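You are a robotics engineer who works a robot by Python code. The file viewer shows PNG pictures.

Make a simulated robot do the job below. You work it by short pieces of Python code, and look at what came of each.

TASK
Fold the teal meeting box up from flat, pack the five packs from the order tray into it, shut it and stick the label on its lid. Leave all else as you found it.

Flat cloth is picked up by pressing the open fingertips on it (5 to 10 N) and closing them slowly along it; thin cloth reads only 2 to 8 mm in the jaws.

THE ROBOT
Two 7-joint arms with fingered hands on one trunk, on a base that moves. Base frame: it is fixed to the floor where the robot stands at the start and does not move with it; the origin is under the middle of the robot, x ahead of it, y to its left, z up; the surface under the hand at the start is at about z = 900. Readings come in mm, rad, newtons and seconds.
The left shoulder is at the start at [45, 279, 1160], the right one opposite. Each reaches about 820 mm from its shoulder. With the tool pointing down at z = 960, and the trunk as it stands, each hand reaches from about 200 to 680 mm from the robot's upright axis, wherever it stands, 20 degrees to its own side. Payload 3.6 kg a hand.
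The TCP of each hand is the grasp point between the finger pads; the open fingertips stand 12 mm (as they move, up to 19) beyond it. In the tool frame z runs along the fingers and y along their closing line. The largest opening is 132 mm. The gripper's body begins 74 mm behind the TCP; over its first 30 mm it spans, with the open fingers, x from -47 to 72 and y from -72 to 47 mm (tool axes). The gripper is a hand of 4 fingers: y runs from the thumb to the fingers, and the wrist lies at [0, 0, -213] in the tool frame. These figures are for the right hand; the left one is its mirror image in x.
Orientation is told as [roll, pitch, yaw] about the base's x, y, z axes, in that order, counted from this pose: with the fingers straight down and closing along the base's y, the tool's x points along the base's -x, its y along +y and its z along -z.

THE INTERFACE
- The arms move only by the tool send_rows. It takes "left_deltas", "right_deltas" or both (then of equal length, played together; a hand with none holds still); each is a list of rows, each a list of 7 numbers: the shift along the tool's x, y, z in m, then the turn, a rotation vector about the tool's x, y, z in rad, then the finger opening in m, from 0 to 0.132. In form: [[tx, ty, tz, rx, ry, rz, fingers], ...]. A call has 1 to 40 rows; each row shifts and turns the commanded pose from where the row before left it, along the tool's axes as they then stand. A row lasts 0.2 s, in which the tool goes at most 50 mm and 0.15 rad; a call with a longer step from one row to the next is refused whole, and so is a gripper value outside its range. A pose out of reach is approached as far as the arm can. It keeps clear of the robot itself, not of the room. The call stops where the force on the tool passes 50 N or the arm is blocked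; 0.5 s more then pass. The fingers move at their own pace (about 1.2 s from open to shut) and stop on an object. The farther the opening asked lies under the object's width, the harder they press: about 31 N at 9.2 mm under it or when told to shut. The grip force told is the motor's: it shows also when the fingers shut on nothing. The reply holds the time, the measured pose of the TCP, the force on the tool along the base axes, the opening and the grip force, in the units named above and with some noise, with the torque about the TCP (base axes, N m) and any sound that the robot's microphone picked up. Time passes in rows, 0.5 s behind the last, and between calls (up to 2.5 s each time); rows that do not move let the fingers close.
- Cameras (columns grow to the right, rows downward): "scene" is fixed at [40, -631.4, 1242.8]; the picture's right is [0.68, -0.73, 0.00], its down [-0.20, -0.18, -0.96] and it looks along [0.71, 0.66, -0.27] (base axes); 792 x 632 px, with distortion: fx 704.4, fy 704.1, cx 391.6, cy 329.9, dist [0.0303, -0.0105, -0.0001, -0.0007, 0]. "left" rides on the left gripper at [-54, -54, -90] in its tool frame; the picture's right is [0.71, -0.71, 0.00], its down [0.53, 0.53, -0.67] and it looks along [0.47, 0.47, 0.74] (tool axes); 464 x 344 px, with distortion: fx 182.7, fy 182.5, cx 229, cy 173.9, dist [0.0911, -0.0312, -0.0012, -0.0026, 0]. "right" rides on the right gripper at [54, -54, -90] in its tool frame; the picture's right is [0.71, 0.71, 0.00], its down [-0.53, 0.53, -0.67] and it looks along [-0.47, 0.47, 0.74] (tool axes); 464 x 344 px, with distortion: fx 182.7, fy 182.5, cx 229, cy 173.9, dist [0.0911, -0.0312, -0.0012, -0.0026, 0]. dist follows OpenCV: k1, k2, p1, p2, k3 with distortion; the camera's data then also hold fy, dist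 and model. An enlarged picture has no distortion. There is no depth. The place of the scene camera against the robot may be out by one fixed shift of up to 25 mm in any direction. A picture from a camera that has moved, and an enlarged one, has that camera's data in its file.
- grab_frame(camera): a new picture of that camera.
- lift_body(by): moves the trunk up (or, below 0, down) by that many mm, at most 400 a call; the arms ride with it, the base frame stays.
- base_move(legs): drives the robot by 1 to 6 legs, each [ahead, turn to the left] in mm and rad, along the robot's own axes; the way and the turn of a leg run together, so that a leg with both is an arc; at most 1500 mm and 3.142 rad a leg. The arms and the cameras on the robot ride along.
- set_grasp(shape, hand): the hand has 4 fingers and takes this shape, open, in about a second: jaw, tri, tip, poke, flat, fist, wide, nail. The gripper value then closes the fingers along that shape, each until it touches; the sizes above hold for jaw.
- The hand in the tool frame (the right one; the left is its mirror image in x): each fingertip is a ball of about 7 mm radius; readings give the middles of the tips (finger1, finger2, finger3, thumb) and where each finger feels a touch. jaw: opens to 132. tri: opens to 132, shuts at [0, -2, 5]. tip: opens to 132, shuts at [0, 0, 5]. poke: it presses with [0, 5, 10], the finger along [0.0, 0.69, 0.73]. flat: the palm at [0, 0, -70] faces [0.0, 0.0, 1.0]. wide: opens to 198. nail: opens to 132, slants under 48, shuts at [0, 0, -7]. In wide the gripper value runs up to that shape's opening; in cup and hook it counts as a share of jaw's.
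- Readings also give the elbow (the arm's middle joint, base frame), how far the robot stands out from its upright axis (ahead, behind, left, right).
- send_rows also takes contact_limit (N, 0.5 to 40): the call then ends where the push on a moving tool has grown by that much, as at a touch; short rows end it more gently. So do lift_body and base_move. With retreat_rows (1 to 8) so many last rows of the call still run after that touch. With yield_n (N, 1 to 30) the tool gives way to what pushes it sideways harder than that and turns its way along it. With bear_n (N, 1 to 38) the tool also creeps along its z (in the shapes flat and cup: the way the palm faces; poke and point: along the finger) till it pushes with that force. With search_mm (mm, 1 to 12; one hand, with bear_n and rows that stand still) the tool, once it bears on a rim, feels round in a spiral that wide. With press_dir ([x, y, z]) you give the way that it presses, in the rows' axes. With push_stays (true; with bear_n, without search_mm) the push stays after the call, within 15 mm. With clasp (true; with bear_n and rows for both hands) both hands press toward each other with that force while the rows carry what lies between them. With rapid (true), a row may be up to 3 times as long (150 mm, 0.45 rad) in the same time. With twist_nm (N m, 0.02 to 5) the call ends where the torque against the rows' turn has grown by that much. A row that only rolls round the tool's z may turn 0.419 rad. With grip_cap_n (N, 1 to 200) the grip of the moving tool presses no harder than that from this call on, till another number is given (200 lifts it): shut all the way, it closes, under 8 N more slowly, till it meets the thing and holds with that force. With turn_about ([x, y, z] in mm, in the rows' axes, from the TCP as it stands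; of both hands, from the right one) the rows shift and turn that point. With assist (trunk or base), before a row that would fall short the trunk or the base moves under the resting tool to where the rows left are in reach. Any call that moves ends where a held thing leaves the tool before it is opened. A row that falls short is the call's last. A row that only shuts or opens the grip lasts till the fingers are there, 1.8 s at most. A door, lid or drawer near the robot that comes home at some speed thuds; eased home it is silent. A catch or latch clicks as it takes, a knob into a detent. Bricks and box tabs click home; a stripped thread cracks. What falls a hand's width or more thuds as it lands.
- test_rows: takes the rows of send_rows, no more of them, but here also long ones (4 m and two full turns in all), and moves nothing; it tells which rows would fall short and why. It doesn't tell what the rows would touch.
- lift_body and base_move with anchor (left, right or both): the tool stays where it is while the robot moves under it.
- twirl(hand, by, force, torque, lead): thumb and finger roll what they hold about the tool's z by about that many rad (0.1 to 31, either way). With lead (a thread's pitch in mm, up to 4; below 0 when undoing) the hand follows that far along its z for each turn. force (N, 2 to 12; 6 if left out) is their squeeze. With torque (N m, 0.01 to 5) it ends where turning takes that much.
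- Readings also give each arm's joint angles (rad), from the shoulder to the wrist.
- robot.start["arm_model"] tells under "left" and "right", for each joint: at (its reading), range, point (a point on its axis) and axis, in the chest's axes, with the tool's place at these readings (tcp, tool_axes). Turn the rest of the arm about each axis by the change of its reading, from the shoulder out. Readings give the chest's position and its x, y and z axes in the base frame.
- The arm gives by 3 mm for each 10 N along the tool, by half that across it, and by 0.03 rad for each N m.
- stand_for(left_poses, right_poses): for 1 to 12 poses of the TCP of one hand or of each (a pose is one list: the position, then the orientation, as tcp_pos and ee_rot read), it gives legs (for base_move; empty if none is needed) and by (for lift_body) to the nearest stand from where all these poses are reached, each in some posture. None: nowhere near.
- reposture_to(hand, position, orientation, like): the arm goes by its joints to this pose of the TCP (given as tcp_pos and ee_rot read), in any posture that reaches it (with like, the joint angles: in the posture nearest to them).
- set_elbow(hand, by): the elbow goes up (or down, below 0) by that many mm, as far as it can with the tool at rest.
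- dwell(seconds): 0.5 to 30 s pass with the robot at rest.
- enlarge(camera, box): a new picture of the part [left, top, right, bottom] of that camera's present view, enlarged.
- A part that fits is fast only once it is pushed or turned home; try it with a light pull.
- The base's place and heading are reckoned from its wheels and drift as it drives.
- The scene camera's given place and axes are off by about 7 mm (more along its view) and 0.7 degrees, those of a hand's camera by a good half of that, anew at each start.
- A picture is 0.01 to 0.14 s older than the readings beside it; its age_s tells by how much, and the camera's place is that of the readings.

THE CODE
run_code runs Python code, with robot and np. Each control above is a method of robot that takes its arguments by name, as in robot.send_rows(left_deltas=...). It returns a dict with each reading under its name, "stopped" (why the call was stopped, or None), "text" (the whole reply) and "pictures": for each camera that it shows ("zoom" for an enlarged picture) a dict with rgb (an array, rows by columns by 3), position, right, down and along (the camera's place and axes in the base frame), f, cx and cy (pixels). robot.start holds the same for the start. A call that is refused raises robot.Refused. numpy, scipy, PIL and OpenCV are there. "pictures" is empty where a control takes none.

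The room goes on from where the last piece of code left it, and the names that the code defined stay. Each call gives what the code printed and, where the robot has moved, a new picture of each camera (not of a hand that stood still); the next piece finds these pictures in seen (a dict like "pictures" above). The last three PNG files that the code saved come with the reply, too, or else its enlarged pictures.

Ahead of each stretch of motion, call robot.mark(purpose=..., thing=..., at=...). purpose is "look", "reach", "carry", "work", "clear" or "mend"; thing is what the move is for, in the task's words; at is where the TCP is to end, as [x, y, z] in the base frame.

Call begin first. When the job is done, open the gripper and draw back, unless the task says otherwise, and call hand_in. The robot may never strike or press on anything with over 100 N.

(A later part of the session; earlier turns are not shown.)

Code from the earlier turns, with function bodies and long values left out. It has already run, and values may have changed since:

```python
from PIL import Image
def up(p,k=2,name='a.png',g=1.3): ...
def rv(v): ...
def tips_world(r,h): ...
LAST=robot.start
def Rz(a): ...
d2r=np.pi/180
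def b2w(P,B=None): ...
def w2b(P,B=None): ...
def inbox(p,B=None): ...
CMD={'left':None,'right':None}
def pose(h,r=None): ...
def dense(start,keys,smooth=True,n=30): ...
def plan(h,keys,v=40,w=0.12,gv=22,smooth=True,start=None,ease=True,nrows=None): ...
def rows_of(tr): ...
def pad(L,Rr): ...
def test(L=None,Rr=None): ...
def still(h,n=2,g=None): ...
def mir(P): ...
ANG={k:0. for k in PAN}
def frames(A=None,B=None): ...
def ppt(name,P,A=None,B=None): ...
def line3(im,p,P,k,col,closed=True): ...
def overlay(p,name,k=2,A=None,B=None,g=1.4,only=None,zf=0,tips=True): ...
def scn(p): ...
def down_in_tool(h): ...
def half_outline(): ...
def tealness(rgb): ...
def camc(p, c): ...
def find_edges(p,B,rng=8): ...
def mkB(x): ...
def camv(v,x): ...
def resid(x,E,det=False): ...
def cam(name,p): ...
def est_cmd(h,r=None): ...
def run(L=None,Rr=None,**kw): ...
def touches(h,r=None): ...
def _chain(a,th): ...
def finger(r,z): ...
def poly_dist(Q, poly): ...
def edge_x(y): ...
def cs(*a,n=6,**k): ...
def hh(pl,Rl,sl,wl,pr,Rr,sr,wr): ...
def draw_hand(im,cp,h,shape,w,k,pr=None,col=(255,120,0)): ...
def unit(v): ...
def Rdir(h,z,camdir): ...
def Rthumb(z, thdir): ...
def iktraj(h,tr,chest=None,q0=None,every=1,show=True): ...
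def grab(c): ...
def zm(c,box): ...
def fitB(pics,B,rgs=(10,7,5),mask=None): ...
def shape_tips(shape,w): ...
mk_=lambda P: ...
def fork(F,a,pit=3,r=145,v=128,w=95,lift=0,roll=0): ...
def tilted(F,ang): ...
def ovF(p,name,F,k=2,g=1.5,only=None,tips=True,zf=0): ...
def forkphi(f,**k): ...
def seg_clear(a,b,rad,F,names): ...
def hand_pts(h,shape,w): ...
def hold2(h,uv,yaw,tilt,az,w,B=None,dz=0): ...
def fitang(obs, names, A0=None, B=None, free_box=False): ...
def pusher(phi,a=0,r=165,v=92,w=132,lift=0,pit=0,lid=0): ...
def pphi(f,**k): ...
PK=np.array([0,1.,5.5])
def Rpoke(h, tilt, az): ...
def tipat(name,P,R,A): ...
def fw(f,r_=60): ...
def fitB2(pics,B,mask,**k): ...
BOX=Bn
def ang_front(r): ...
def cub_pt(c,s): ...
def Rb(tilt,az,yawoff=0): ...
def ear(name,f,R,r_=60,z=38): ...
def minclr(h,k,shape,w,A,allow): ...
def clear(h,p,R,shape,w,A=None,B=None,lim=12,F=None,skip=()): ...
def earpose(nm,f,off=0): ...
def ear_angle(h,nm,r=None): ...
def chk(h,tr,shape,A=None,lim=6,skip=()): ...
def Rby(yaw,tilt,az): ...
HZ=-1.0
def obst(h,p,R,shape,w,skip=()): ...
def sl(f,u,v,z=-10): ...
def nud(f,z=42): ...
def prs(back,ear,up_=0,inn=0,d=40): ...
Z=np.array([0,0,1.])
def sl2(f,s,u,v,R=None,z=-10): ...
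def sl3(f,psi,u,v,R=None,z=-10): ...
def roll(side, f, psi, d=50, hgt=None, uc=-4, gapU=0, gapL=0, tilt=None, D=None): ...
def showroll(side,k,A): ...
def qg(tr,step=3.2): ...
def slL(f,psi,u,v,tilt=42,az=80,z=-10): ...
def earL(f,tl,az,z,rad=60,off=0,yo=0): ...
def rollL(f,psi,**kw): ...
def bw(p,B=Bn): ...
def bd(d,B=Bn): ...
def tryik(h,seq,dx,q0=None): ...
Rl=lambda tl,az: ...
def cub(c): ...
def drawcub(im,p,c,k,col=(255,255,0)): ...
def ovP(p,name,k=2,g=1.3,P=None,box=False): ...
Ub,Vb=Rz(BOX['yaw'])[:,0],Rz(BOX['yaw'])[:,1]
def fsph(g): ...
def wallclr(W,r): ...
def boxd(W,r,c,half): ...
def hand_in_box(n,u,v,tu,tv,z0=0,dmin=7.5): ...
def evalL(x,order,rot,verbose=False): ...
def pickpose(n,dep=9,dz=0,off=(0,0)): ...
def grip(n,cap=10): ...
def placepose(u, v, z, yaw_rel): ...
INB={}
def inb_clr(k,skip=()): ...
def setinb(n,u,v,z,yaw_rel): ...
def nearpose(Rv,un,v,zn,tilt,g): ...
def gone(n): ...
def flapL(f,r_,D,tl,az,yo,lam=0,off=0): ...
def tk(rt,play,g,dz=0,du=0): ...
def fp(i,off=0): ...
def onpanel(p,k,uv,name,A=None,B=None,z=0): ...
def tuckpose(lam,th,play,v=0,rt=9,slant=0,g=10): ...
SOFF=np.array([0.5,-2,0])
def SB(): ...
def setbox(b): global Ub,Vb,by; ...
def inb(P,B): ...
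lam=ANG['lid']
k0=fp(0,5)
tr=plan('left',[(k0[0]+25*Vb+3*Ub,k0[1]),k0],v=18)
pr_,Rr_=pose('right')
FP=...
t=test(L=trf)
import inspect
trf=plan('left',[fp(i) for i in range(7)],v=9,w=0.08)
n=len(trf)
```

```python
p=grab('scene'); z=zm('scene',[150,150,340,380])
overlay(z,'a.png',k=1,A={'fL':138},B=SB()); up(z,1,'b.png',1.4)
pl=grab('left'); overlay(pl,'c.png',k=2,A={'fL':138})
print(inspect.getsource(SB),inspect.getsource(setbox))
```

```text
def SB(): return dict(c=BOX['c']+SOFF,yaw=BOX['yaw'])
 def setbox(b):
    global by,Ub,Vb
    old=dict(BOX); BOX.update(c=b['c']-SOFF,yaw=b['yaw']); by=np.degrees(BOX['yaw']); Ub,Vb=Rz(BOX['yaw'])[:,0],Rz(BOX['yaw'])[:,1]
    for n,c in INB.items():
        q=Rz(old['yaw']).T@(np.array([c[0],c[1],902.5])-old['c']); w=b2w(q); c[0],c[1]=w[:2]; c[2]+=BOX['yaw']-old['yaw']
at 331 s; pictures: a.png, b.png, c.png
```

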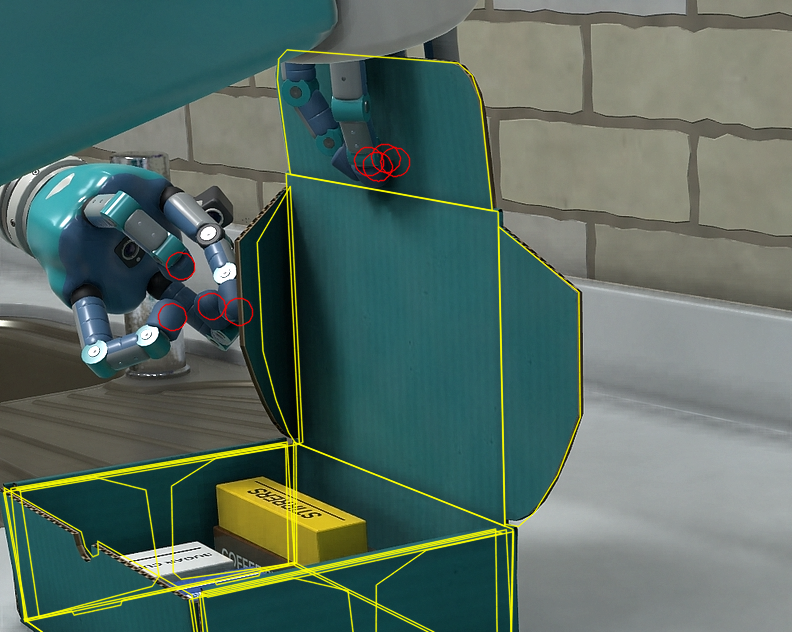

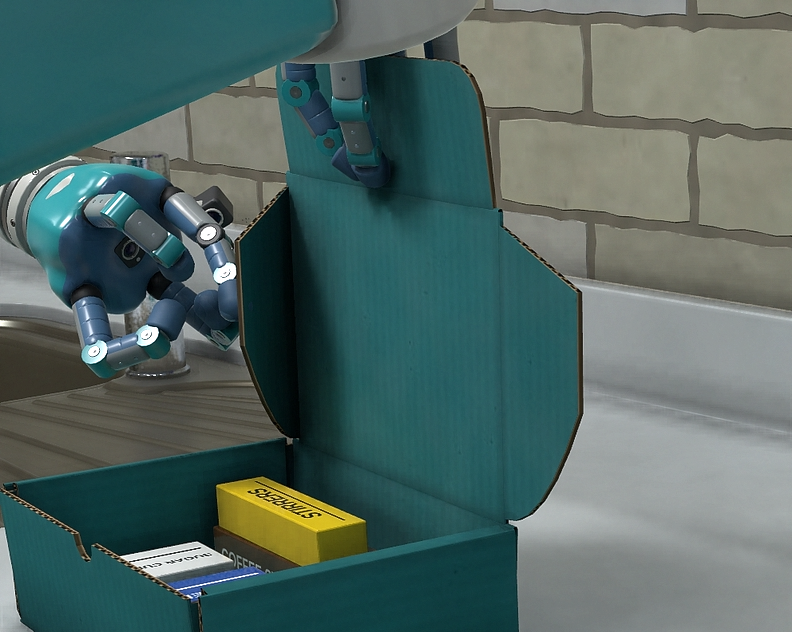

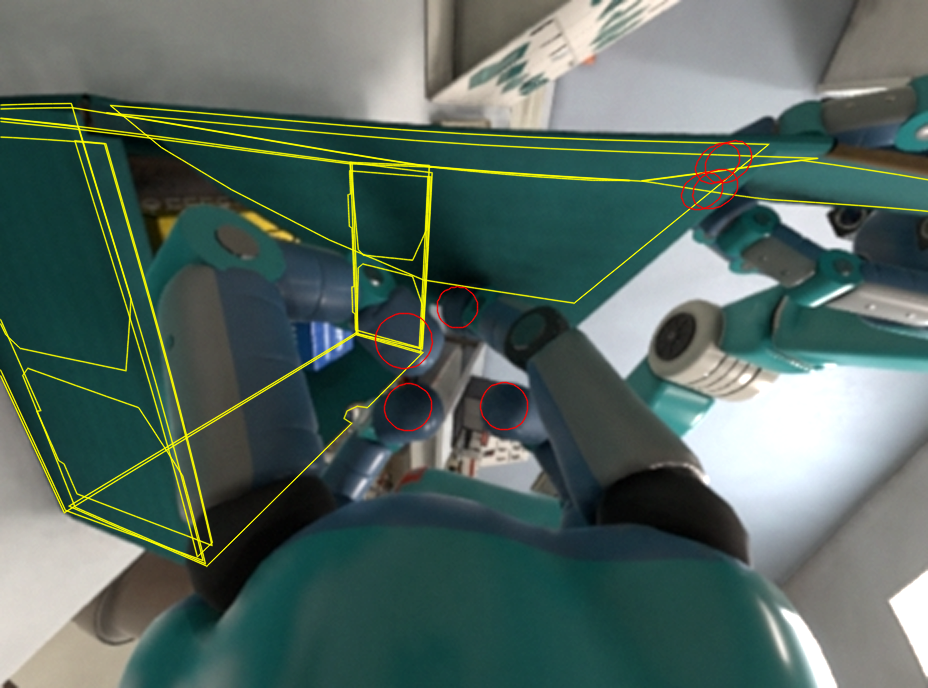

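```python
obs=[(z,1,'fL',(271.07,172.43,0),(240,240)),(z,1,'fL',(214.4,172.43,0),(243,346)),(z,1,'fL',(293.3,107.2,0),(289,186)),
(z,1,'fR',(271.07,-172.43,0),(579,292)),(z,1,'fR',(214.4,-172.43,0),(580,414)),(z,1,'lid',(300.26,-107.2,0),(500,211))]
a,b=fitang(obs,['fL','lid','fR'],{'fL':120},B=SB())
T=tips_world(LAST,'left'); print(T)
for f in (115,120,125,130,138):
    Rn,t=frames({**a,'fL':f})['fL']; print(f,((np.array(T)-t)@Rn-[149.2,107.2,0]).round(1).tolist())
print(LAST['right_contact_force'],LAST['right_tcp_pos'])
```

```text
{'fL': np.float64(128.9), 'lid': np.float64(2.2), 'fR': np.float64(0.3)}  res [-1.  1.  1.  3.  2. -0.  0. -0. -0.  3. -0. -0.]
[[ 577.9  312.3 1056.4]
 [ 551.2  306.2 1054.6]
 [ 554.1  298.1 1082.3]
 [ 572.3  274.7 1058.7]]
115 [[81.4, 39.8, -23.2], [78.9, 67.0, -26.2], [106.7, 67.7, -17.9], [83.7, 57.5, 10.4]]
120 [[81.4, 37.7, -26.6], [78.9, 64.5, -31.9], [106.7, 65.9, -23.7], [83.7, 58.2, 5.4]]
125 [[81.4, 35.3, -29.8], [78.9, 61.6, -37.4], [106.7, 63.7, -29.4], [83.7, 58.6, 0.3]]
130 [[81.4, 32.7, -32.7], [78.9, 58.2, -42.7], [106.7, 61.0, -34.8], [83.7, 58.5, -4.8]]
138 [[81.4, 27.9, -37.0], [78.9, 51.8, -50.3], [106.7, 55.7, -43.0], [83.7, 57.4, -12.9]]
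[-0.5, -1.4, 14.6] [611.6, 195.0, 1143.0]
at 331 s; pictures: none, as the robot has not moved
```

```python
pc,Rc=CMD['left']; pm,Rm=pose('left')
Rn,t=frames({**a,'fL':129})['lid']; hp=Rn@np.array([230,107.22,HZ])+t; ax=Rn[:,0]
def arcL(d,dD=0,rot=0.4):
    ball=pc+Rc@PK; Q=rv(ax*d*d2r); b2=hp+Q@(ball-hp); rad=b2-hp; rad-=ax*(rad@ax); b2=b2+dD*unit(rad)
    R=rv(ax*d*rot*d2r)@Rc
    return b2-R@PK,R
k1=arcL(11,-2.5)
print(pc,k1[0])
print(cs('left',k1[0]+(pm-pc),k1[1],'poke',0,{'fL':141},lim=20))
print(hh(k1[0],k1[1],'poke',0,*pose('right'),'jaw',3))
tr=plan('left',[arcL(5.5,-1.2),k1],v=4,w=0.05); test(L=tr); iktraj('left',tr)
```

```text
[ 571.4  279.3 1060.2] [ 579.5  271.7 1059.9]
th.D-fL:-6 th.tip-fL:-6 th.M-fL:-2 f1.D-fL:8 f1.M-lid:15 f1.D-lid:18
(80, 'f3.M', 'f2.D')
every row is in reach
left fingertips at the last pose, as now bent (base frame): [[586.0, 304.0, 1056.0], [559.0, 297.0, 1055.0], [562.0, 288.0, 1082.0], [583.0, 267.0, 1059.0]]
0 [1.22, 1.08, -1.15, 1.88, -0.81, 0.41, -0.1] el [ 360.  712. 1140.] err 0 0.00
1 [1.24, 1.08, -1.17, 1.88, -0.82, 0.39, -0.08] el [ 361.  711. 1143.] err 0 0.00
2 [1.27, 1.08, -1.21, 1.9, -0.85, 0.34, -0.04] el [ 363.  710. 1149.] err 0 0.00
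3 [1.3, 1.09, -1.25, 1.9, -0.87, 0.3, 0.01] el [ 365.  708. 1156.] err 0 0.00
4 [1.32, 1.09, -1.27, 1.91, -0.88, 0.27, 0.03] el [ 366.  707. 1160.] err 0 0.00
at 331 s; pictures: scene
```

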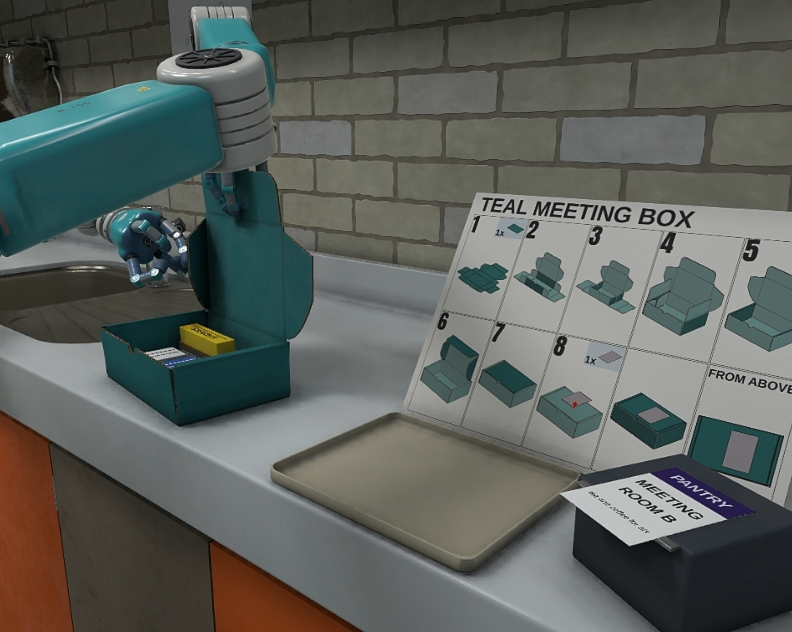

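```python
robot.mark(purpose='work',thing='left lid flap of the teal meeting box',at=[float(x) for x in k1[0]])
r=run(L=tr)
z=zm('scene',[150,150,340,380]); overlay(z,'a.png',k=1,A={'fL':140},B=SB()); up(z,1,'b.png',1.4)
```

```text
t 332.8 stopped: None
  left [ 578.8  273.6 1060.8] [-64.7  41.9  33.9] F [-2.7  3.1  1.4] T [0.05, 0.04, 0.01] w 0.0 g 0.1 q [1.32, 1.09, -1.28, 1.92, -0.88, 0.28, 0.04]
   | left_touch: [-, -, -, [-4.4, 0.8, 12.7]]
   | right_touch: [[4.9, -3.2, 7.7], [-3.2, 5.0, 8.4], [-5.1, 2.6, 8.3], [1.7, -4.6, 3.5]]
   | left joints allow a turn about the tool's z of: [3.316, -4.887]
   err left [-0.7  1.9  0.9] [ 0.2  0.2 -0.1]
at 333 s; pictures: scene, left, a.png, b.png
```

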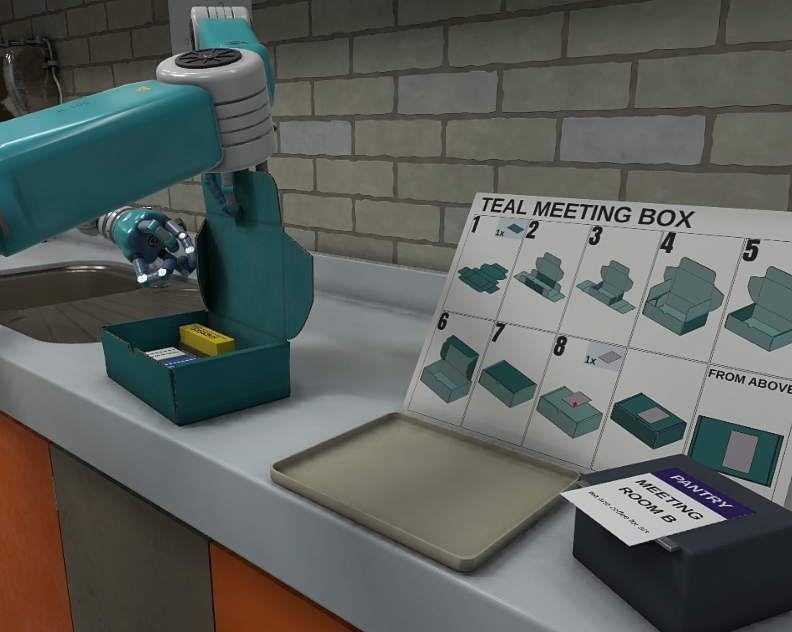

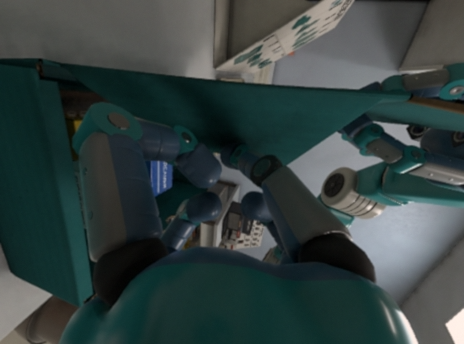

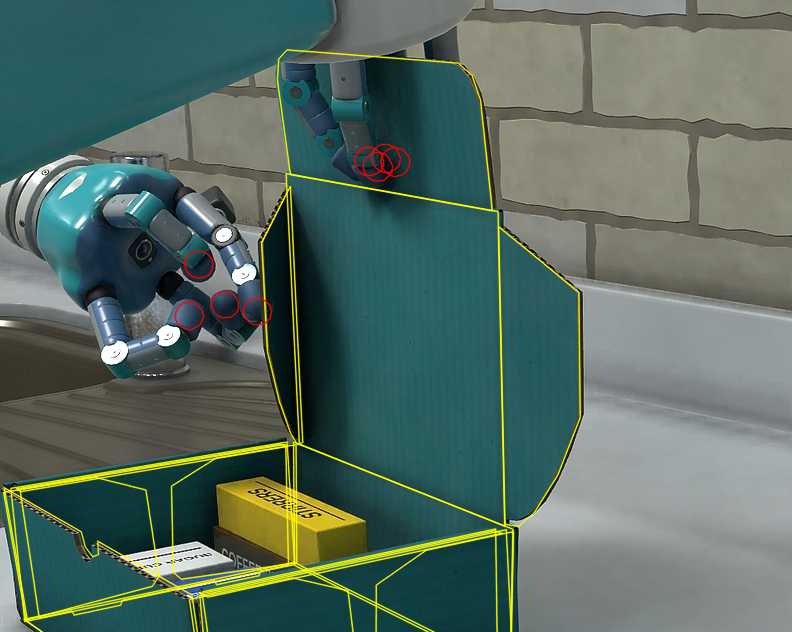

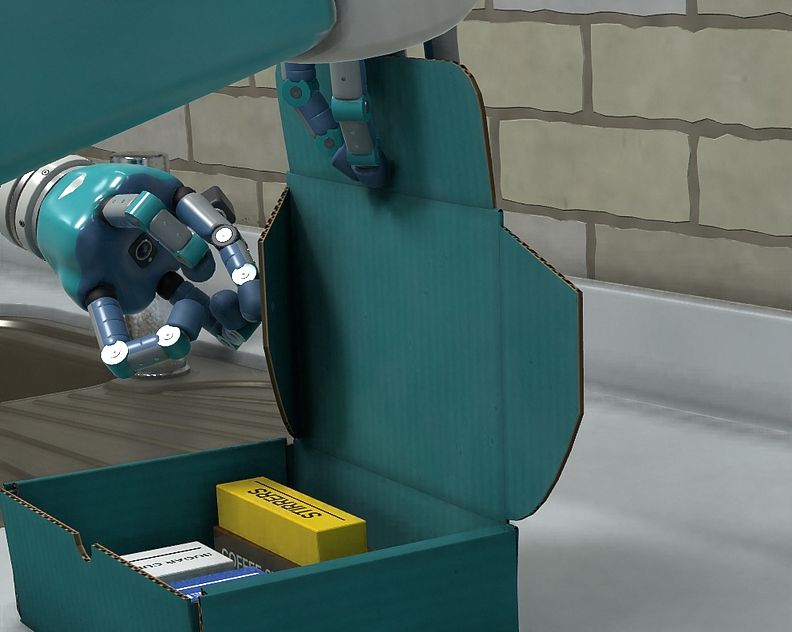

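```python
ANG['lid']=2.2
def presspose(u,v,dz,tl=43,az=100,yo=-180):
    R=Rb(tl,az,yo); return b2w((u,v,75.5+7+dz))-R@PK,R
def fq(f,r_,D,tl,az,yo,off=0): return flapL(f,r_,D,tl,az,yo,2.2,off)
keys=[fq(125,85,55,72,106,-135,-6),fq(105,84,55,72,102,-135,-4),fq(85,82,55,70,100,-138,2)]
tr1=plan('left',keys,v=9,w=0.08)
for uu in (-10,-30):
  for yo in (-180,-165):
    k=presspose(uu,115,0,yo=yo); q=iktraj('left',[k],show=False); print(uu,yo,q.round(2),cs('left',k[0],k[1],'poke',0,{'fL':92},lim=15))
    for lam in (30,45,60,75,90): print('   lid',lam,cs('left',k[0],k[1],'poke',0,{'fL':92,'lid':lam,'tuck':70 if lam<60 else 100},lim=15,skip=('oL','sL','iL','eFL','eBL')))
```

```text
-10 -180 [ 1.3  1.1 -1.2  1.9 -1.2  0.8 -0.6] th.tip-sL:2 th.tip-oL:4 th.tip-iL:5 th.D-sL:7 th.D-oL:9 th.D-iL:9
   lid 30 th.M-fL:-2 th.D-fL:-1 th.P-fL:6 th.tip-fL:13
   lid 45 th.D-fL:-3 th.M-fL:-2 th.tip-fL:1 th.P-fL:5
   lid 60 th.D-fL:-4 th.M-fL:-3 th.tip-fL:0 th.M-lid:3 th.P-fL:4 th.P-lid:6
   lid 75 th.D-fL:-4 th.M-fL:-2 th.D-lid:-2 th.M-lid:-2 th.tip-fL:-1 f3.D-fL:8
   lid 90 th.tip-fL:1 th.tip-lid:1 th.D-lid:4 th.D-fL:4
-10 -165 [ 1.4  1.1 -1.3  1.9 -1.1  0.8 -0.3] th.tip-sL:2 th.tip-oL:4 th.tip-iL:5 th.D-sL:7 th.D-oL:9 th.D-iL:9
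   lid 30 th.D-fL:-1 th.M-fL:-1 th.P-fL:7 th.tip-fL:13
   lid 45 th.D-fL:-2 th.M-fL:-1 th.tip-fL:1 f3.D-fL:5
   lid 60 th.D-fL:-3 th.M-fL:-2 th.tip-fL:0 f3.D-fL:3 th.M-lid:4 th.P-lid:8
   lid 75 th.D-fL:-4 th.D-lid:-2 th.M-fL:-1 th.tip-fL:-1 th.M-lid:-0 f3.M-fL:2
   lid 90 th.tip-fL:1 th.tip-lid:1 th.D-lid:4 th.D-fL:4
-30 -180 [ 1.3  1.1 -1.2  2.  -1.2  0.8 -0.5] th.tip-sL:2 th.tip-oL:4 th.tip-iL:5 th.tip-eFL:6 th.D-sL:7 th.D-oL:9
   lid 30 th.M-fL:7 th.P-fL:8
   lid 45 th.D-fL:-2 th.M-fL:-2 th.P-fL:5 th.tip-fL:7
   lid 60 th.D-fL:-3 th.M-fL:-3 th.tip-fL:1 th.P-fL:4 th.P-lid:8 th.M-lid:9
   lid 75 th.D-fL:-4 th.M-fL:-4 th.M-lid:-2 th.tip-fL:-0 th.D-lid:2 f3.D-fL:11
   lid 90 th.tip-fL:-0 th.tip-lid:1 th.D-lid:3 th.D-fL:3
-30 -165 [ 1.4  1.2 -1.3  2.  -1.2  0.8 -0.3] th.tip-sL:2 th.tip-oL:4 th.tip-iL:5 th.tip-eFL:6 th.D-sL:7 th.D-oL:9
   lid 30 th.M-fL:5 th.P-fL:8 th.D-fL:13
   lid 45 th.D-fL:-1 th.M-fL:-1 th.P-fL:7 th.tip-fL:7
   lid 60 th.D-fL:-2 th.M-fL:-2 th.tip-fL:1 th.P-fL:6 th.M-lid:8 th.P-lid:9
   lid 75 th.D-fL:-3 th.M-fL:-3 th.M-lid:-1 th.tip-fL:-0 th.D-lid:2 f3.D-fL:5
   lid 90 th.tip-fL:-0 th.tip-lid:1 th.D-lid:3 th.D-fL:3
at 333 s; pictures: none, as the robot has not moved
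```

```python
for tl in (52,58):
    k=presspose(-10,114.5,0,tl=tl,az=100,yo=-180); q=iktraj('left',[k],show=False); print(tl,q.round(2),cs('left',k[0],k[1],'poke',0,{'fL':92},lim=15), (k[1]@np.array([0,.69,.73]))@np.stack([Ub,Vb,Z],1))
    for lam in (30,45,60,75,90): print('   lid',lam,cs('left',k[0],k[1],'poke',0,{'fL':92,'lid':lam,'tuck':70 if lam<60 else 100},lim=15,skip=('oL','sL','iL','eFL','eBL')))
kpre=presspose(-10,114.5,12,tl=55)
keys=[fq(125,85,55,72,106,-135,-6),fq(105,84,55,72,102,-135,-4),fq(85,82,55,70,100,-140,2)]
tr1=plan('left',keys,v=9,w=0.08)
tr2=plan('left',[kpre],v=22,w=0.13,start=tr1[-1])
print(len(tr1),len(tr2)); chk('left',tr2,'poke',{'fL':90}); iktraj('left',tr1+tr2[1:],every=3)
```

```text
52 [ 1.2  1.1 -1.1  1.9 -1.1  0.8 -0.7] th.tip-sL:2 th.tip-oL:4 th.tip-iL:5 th.D-sL:7 th.D-oL:9 th.D-iL:10 [ 0.  -0.1 -1. ]
   lid 30 th.D-fL:1 th.M-fL:2 th.tip-fL:12 th.P-fL:13
   lid 45 th.D-fL:-1 th.tip-fL:0 th.M-fL:1 th.P-fL:12
   lid 60 th.D-fL:-1 th.tip-fL:-0 th.M-fL:-0 th.M-lid:9 f3.D-fL:11 th.P-lid:13
   lid 75 th.D-fL:-2 th.tip-fL:-1 th.D-lid:-0 th.M-fL:0 th.M-lid:1 f3.D-fL:10
   lid 90 th.tip-fL:0 th.tip-lid:1 th.D-lid:4 th.D-fL:5
58 [ 1.1  1.1 -1.   1.9 -1.1  0.7 -0.8] th.tip-sL:2 th.tip-oL:4 th.tip-iL:5 th.D-sL:7 th.D-oL:9 th.D-iL:10 [ 0.  -0.2 -1. ]
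   lid 30 th.D-fL:3 th.M-fL:4 th.tip-fL:12
   lid 45 th.D-fL:0 th.tip-fL:0 th.M-fL:3
   lid 60 th.D-fL:-0 th.tip-fL:-0 th.M-fL:2 f3.D-fL:13 th.M-lid:13
   lid 75 th.D-fL:-1 th.tip-fL:-1 th.D-lid:2 th.M-fL:2 th.M-lid:4 f3.D-fL:11
   lid 90 th.tip-fL:0 th.tip-lid:1 th.D-lid:4 th.D-fL:5
9 8
rows 7 2:th.tip-fL 5; 3:th.D-fL 5
0 [1.32, 1.09, -1.27, 1.91, -0.88, 0.28, 0.03] el [ 365.  707. 1160.] err 0 0.00
3 [1.16, 1.07, -1.06, 1.83, -0.75, 0.54, -0.19] el [ 356.  715. 1127.] err 0 0.00
6 [1.1, 1.09, -0.98, 1.78, -0.7, 0.69, -0.32] el [ 347.  724. 1120.] err 0 0.00
9 [1.09, 1.1, -0.96, 1.76, -0.72, 0.77, -0.42] el [ 344.  726. 1119.] err 0 0.00
12 [1.1, 1.11, -0.99, 1.83, -0.9, 0.78, -0.61] el [ 343.  727. 1121.] err 0 0.00
15 [1.11, 1.12, -1.04, 1.93, -1.08, 0.76, -0.74] el [ 342.  729. 1125.] err 0 0.00
at 333 s; pictures: none, as the robot has not moved
```

```python
kpre=presspose(-10,114.5,12,tl=56)
kv=presspose(8,124,45,tl=62,yo=-160)
tr2=plan('left',[kv,kpre],v=22,w=0.13,start=tr1[-1]); chk('left',tr2,'poke',{'fL':88})
robot.mark(purpose='clear',thing='left lid flap of the teal meeting box',at=[float(x) for x in tr1[-1][0]])
r=run(L=tr1,quiet=True)
robot.mark(purpose='reach',thing='left wall of the teal meeting box',at=[float(x) for x in kpre[0]])
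tr2=plan('left',[kv,kpre],v=22,w=0.13)
r=run(L=tr2)
z=zm('scene',[70,150,340,430]); overlay(z,'a.png',k=1,A={'fL':92},B=SB()); up(z,1,'b.png',1.4)
pl=grab('left'); overlay(pl,'c.png',k=2,A={'fL':92})
```

```text
rows 7 0:th.tip-fL 5; 1:th.tip-fL 6; 2:th.tip-fL 6
t 336.8 stopped: None
  left [530.9 324.  999.9] [-56.1  -0.1   4.2] F [ 0.1  1.1 -0.4] T [0.0, -0.01, -0.01] w 0.0 g 0.0 q [1.1, 1.12, -1.04, 1.93, -1.07, 0.74, -0.76]
   | right_touch: [[4.7, -3.3, 7.8], [-2.0, 5.8, 8.6], [-4.9, 3.1, 8.3], [1.6, -4.6, 4.4]]
   | left joints allow a turn about the tool's z of: [2.269, -5.411]
   err left [ 1.2 -1.2 -1. ] [-0.1 -0.1  0.2]
at 337 s; pictures: scene, left, a.png, b.png, c.png
```

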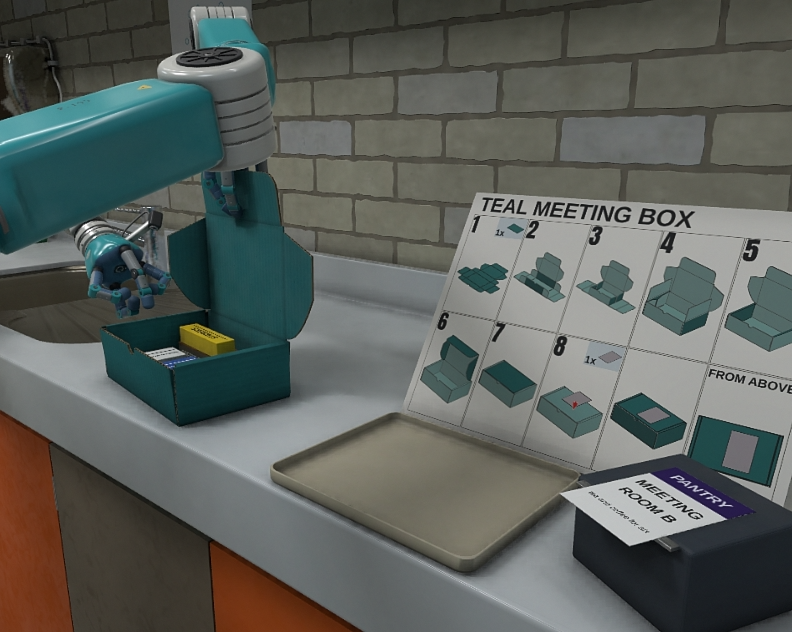

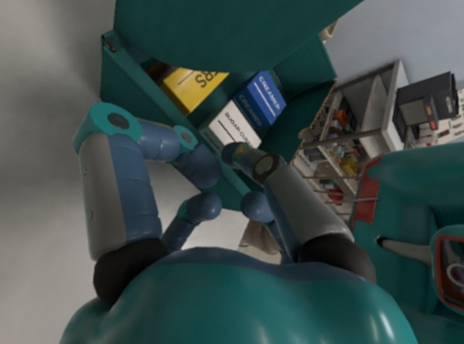

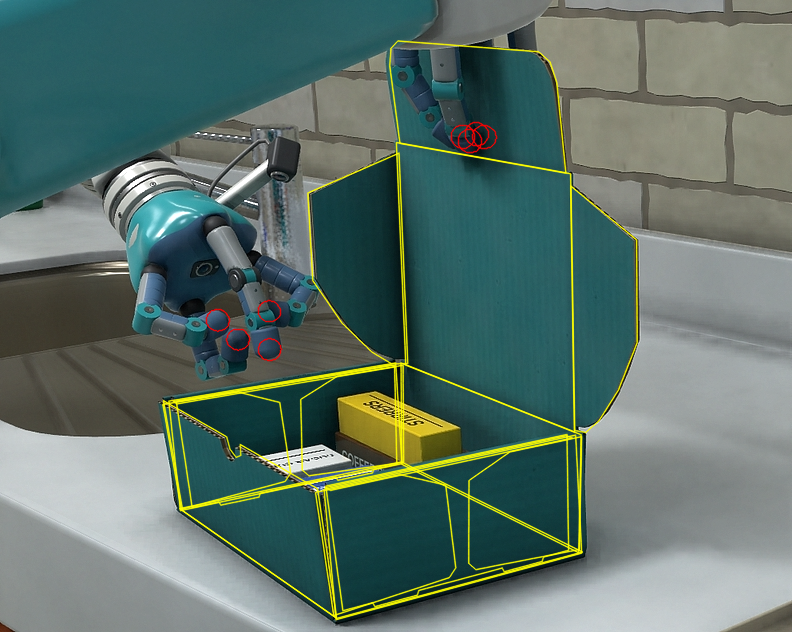

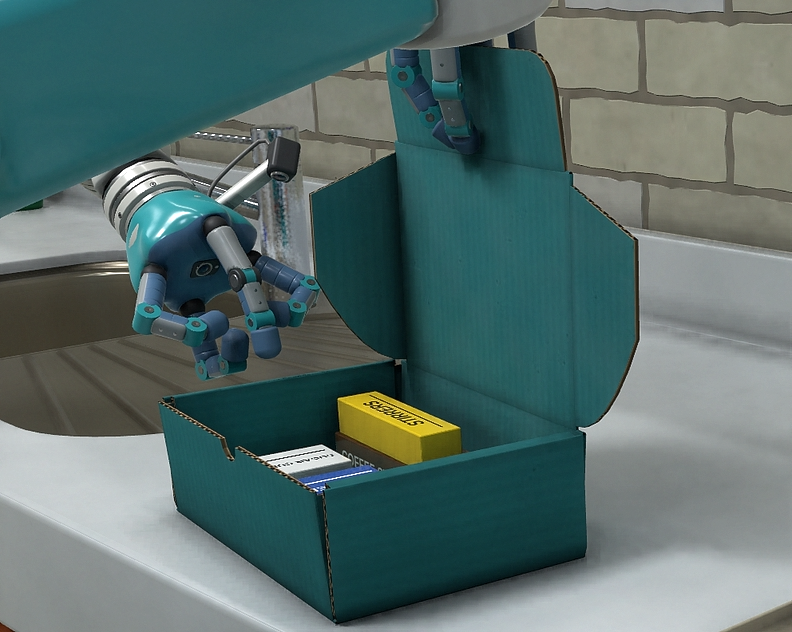

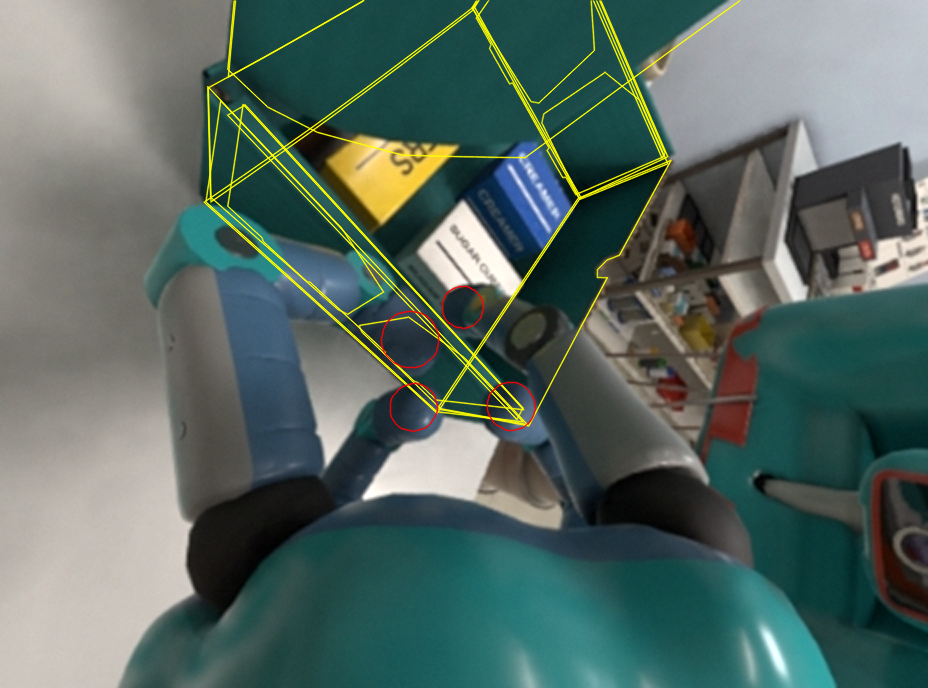

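```python
zl=zm('left',[90,20,290,220]); up(zl,2,'b.png',1.8); overlay(zl,'a.png',k=2,A={'fL':93},only=('sL','fL','oL'),g=1.8)
obs=[(z,1,'fL',(271.07,172.43,0),(311,194)),(z,1,'fL',(214.4,172.43,0),(317,284))]
fitang(obs,['fL'],{'fL':92},B=SB())
print(w2b(np.array(tips_world(LAST,'left'))))
```

```text
{'fL': np.float64(97.1)}  res [ 1. -1. -0. -3.]
[[  4.9 143.3 113. ]
 [-15.1 150.5  95.6]
 [-32.3 135.7 113.6]
 [ -8.9 113.3  94.5]]
at 337 s; pictures: b.png, a.png
```

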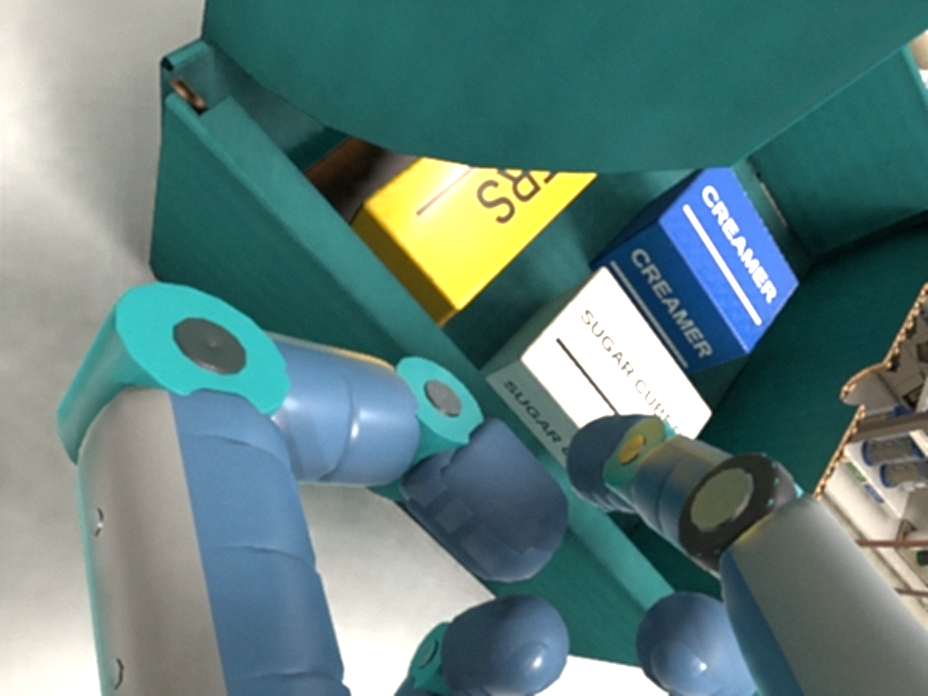

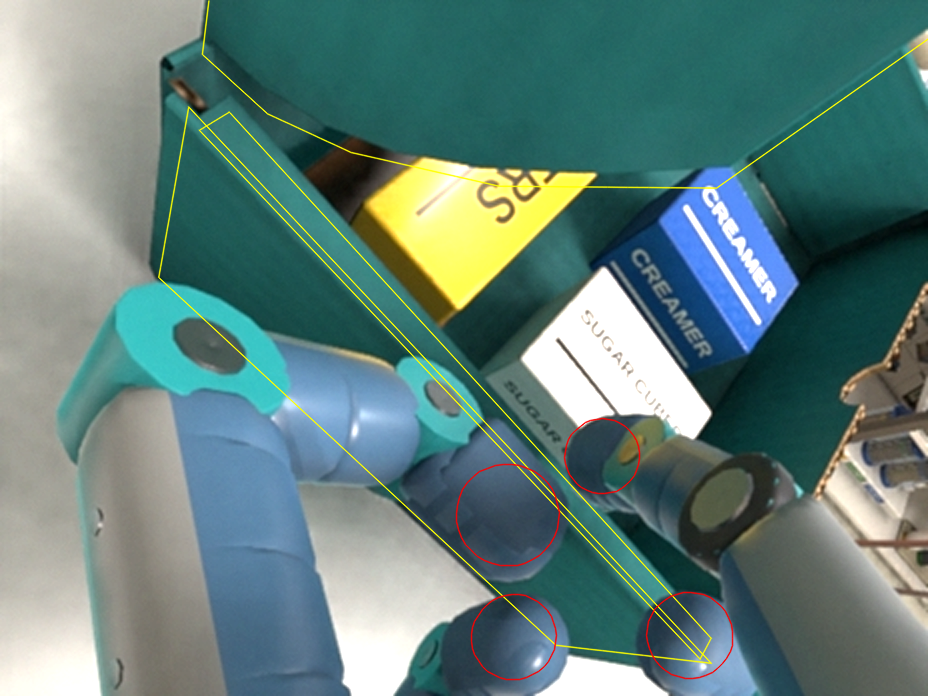

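```python
print(INB); 
for n,c in INB.items(): print(n,w2b(np.array([c[0],c[1],902.5])).round(1),np.degrees(c[2]-BOX['yaw']).round(1),c[3:])
zs=zm('scene',[165,305,255,375]); up(zs,1,'b.png',1.6)
pr=grab('right'); up(pr,2,'a.png',1.6)
```

```text
{'coffee': array([582.3, 244.9,   1.5, 111. ,  43.8,  34.4, 902.5]), 'tea': array([571.6, 141.5,   1.5,  70. ,  49. ,  41.5, 902.5]), 'creamer': array([500.5, 188.1,  -0.1,  55.1,  43.9,  40.1, 902.5]), 'sugar': array([510.3, 258.4,  -0.1,  59.2,  44.6,  35.5, 902.5]), 'stirrers': array([573.5, 237.3,  -0.1,  27. , 115.9,  23.4, 936.9])}
coffee [50. 44.  0.] 90.0 [111.   43.8  34.4 902.5]
tea [ 50. -60.   0.] 90.0 [ 70.   49.   41.5 902.5]
creamer [-25.5 -21.    0. ] 0.0 [ 55.1  43.9  40.1 902.5]
sugar [-23.  50.   0.] 0.0 [ 59.2  44.6  35.5 902.5]
stirrers [42.  35.5  0. ] 0.0 [ 27.  115.9  23.4 936.9]
at 337 s; pictures: b.png, a.png
```

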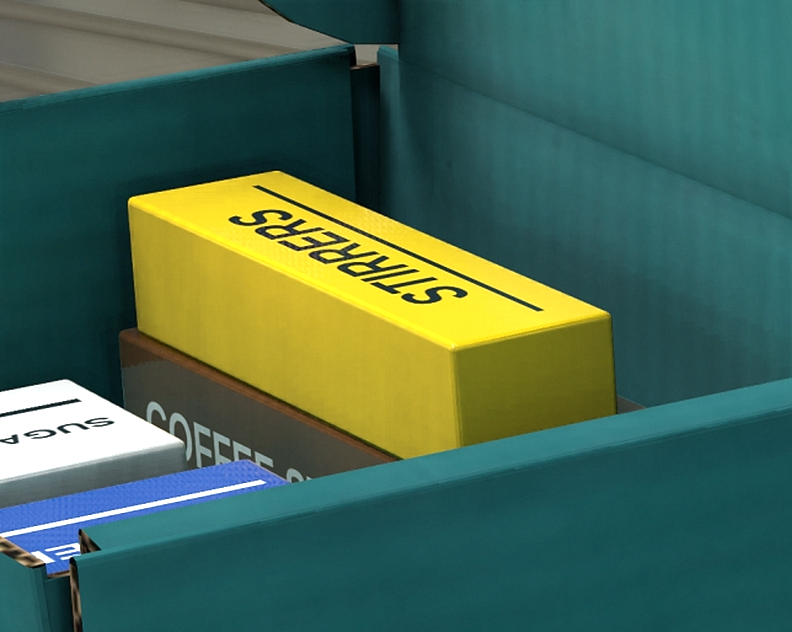

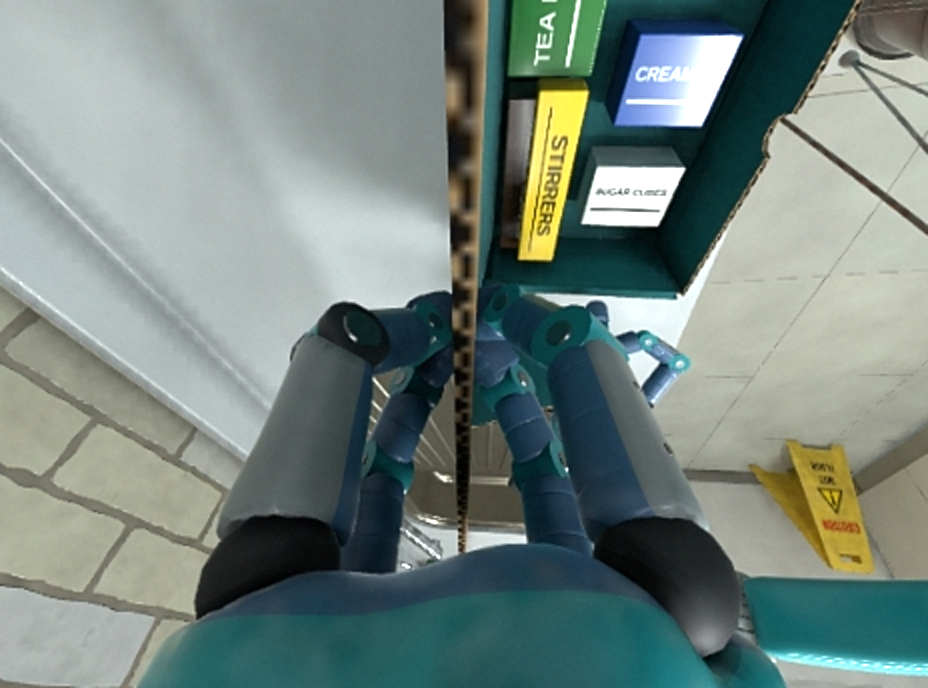

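```python
zr=zm('right',[235,85,355,175]); up(zr,2,'b.png',1.8)
im=overlay(zr,'a.png',k=2,A={'fL':97},only=('base','sL','iL','fL'),g=1.8,tips=False)
def boxlines(im,p,c,k,col=(255,0,0)):
    P=np.array([[sx*c[3]/2,sy*c[4]/2,c[5]] for sx,sy in((1,1),(1,-1),(-1,-1),(-1,1))])@Rz(c[2]).T+[c[0],c[1],c[6]]; line3(im,p,P,k,col)
for n,c in INB.items(): boxlines(im,zr,c,2)
Image.fromarray(im).save('a.png')
im=overlay(zs,'c.png',k=1,A={'fL':97},B=SB(),only=('sL','iL','fL'),g=1.6,tips=False)
for n,c in INB.items():
    c2=c.copy(); c2[:2]+=SOFF[:2]; c2[6]+=SOFF[2]; boxlines(im,zs,c2,1)
Image.fromarray(im).save('c.png'); print(SOFF)
```

```text
[ 0.5 -2.   0. ]
at 337 s; pictures: b.png, a.png, c.png
```

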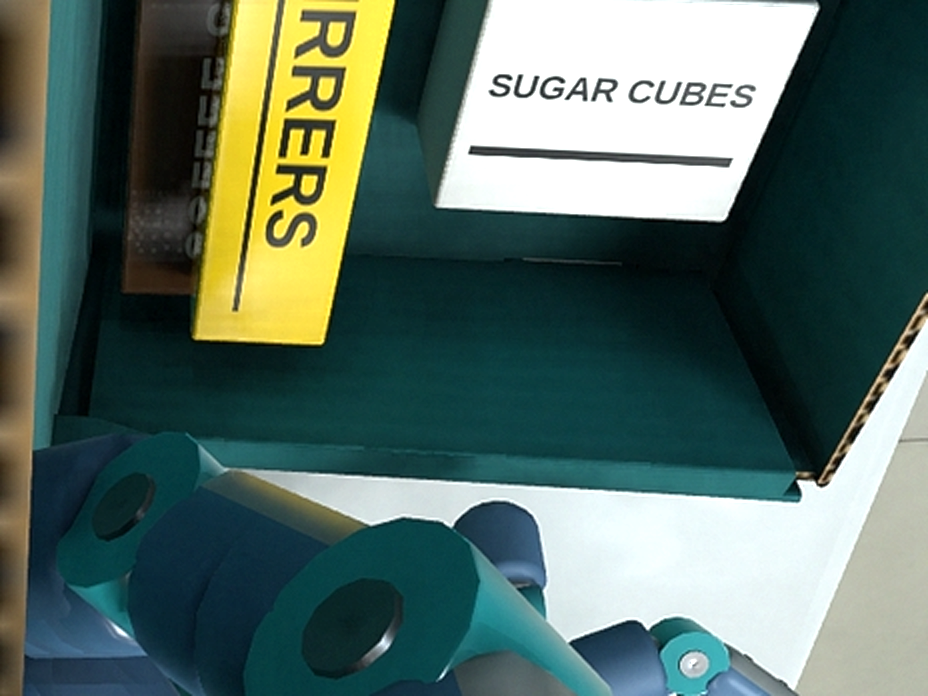

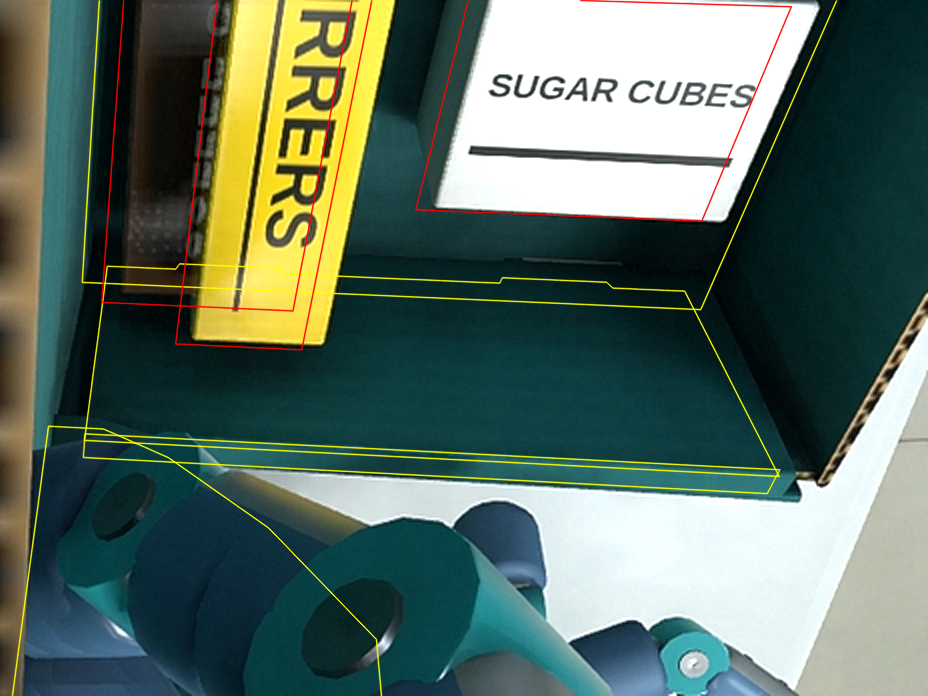

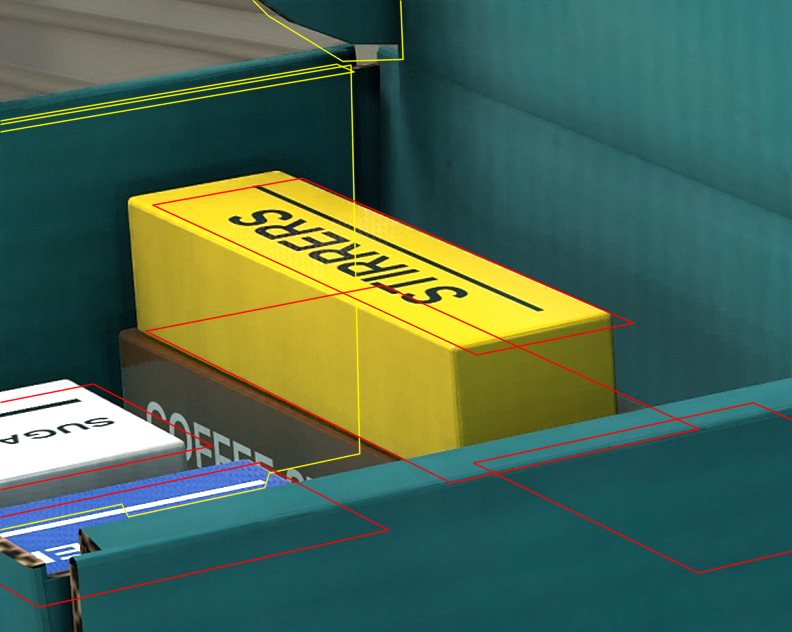

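```python
ANG['fL']=97
for n,c in INB.items(): c[:2]+=-3.5*Ub[:2]
k=presspose(-10,114.5,-1,tl=56)
robot.mark(purpose='work',thing='hold the teal meeting box down by its left wall',at=[float(x) for x in k[0]])
tr=plan('left',[k],v=5)
r=run(L=tr,contact_limit=8)
pdir=(pose('left')[1].T@np.array([0,0,-1.])).tolist()
r=run(L=still('left',6),bear_n=27,press_dir=pdir,push_stays=True)
print(w2b(np.array(tips_world(LAST,'left'))))
z=zm('scene',[70,150,340,430]); overlay(z,'a.png',k=1,B=SB())
```

```text
t 338.1 stopped: None
  left [528.6 325.5 986.6] [-56.1   0.2   3.6] F [ 0.   0.6 -0.3] T [0.02, 0.0, 0.01] w 0.0 g 0.0 q [1.07, 1.11, -1.05, 1.92, -1.07, 0.73, -0.79]
   | right_touch: [[4.5, -2.9, 7.6], [-3.0, 5.2, 7.9], [-4.4, 3.0, 8.0], [1.7, -4.4, 4.0]]
   | left joints allow a turn about the tool's z of: [2.269, -5.411]
   err left [-1.1  0.3 -1.3] [-0.1  0.2 -0.5]
t 339.8 stopped: None
  left [529.1 327.1 979.7] [-57.2  -0.7   4. ] F [-1.8  7.3 25.3] T [-0.21, -0.03, 0.0] w 0.0 g 0.0 q [1.03, 1.11, -1.04, 1.92, -1.07, 0.72, -0.83]
   | left_touch: [-, -, -, [-0.1, -3.1, 10.0]]
   | right_touch: [[5.3, -3.0, 7.2], [-3.3, 4.8, 7.8], [-5.0, 3.4, 7.5], [1.9, -3.4, 4.8]]
   | left joints allow a turn about the tool's z of: [2.269, -5.411]
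   err left [ 0.5  1.6 -6.9] [-1.  -1.   0.3]
[[  2.7 146.4  92.6]
 [-17.  153.4  74.7]
 [-34.6 139.   92.7]
 [ -9.4 110.5  78.4]]
at 340 s; pictures: scene, left, a.png
```

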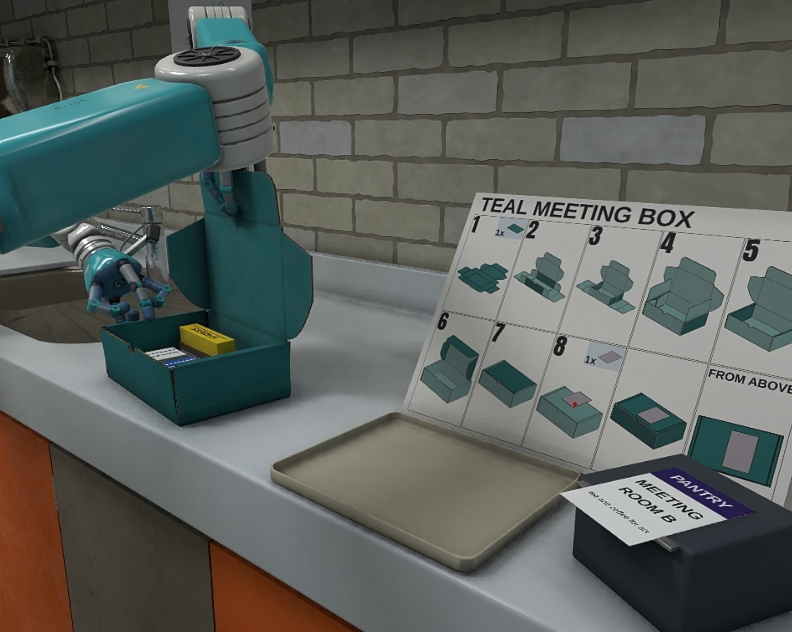

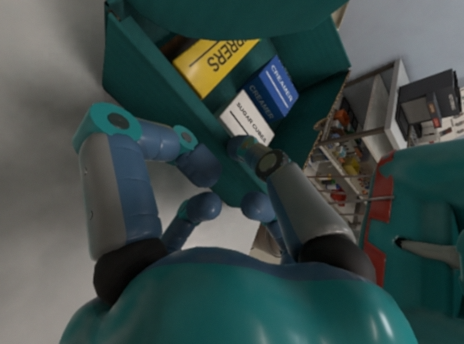

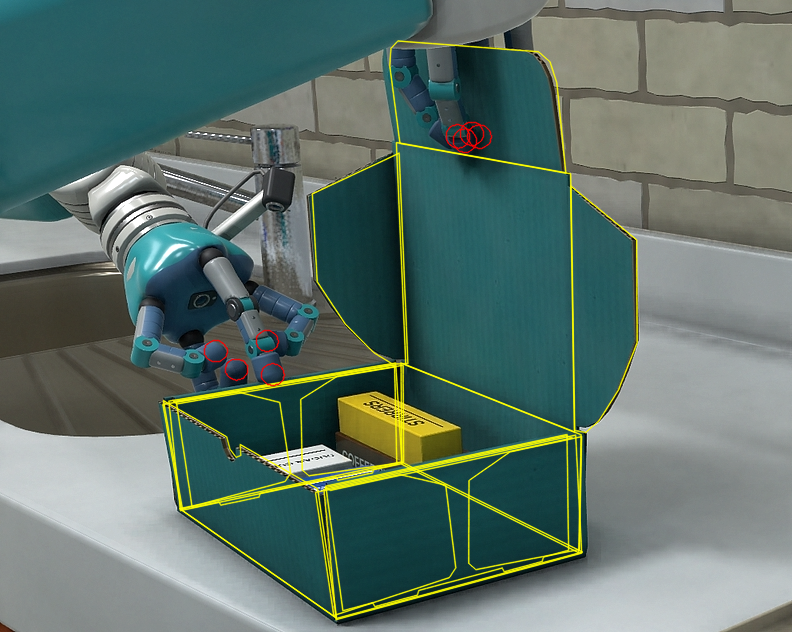

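```python
pm,Rm=pose('left'); print(w2b(pm+Rm@np.array([-0.1,-3.1,10.0])), (np.array(tips_world(LAST,'left'))[3]-pm)@Rm, LAST['right_contact_force'],LAST['right_tcp_pos'])
zl=zm('left',[170,90,310,200]); up(zl,2,'b.png',1.8)
zs=zm('scene',[120,285,185,335]); up(zs,1,'a.png',1.6)
```

```text
[ -9.6 110.3  74.4] [-0.3 -6.4  7.7] [-0.1, -1.8, 16.0] [608.3, 195.9, 1141.0]
at 340 s; pictures: b.png, a.png
```

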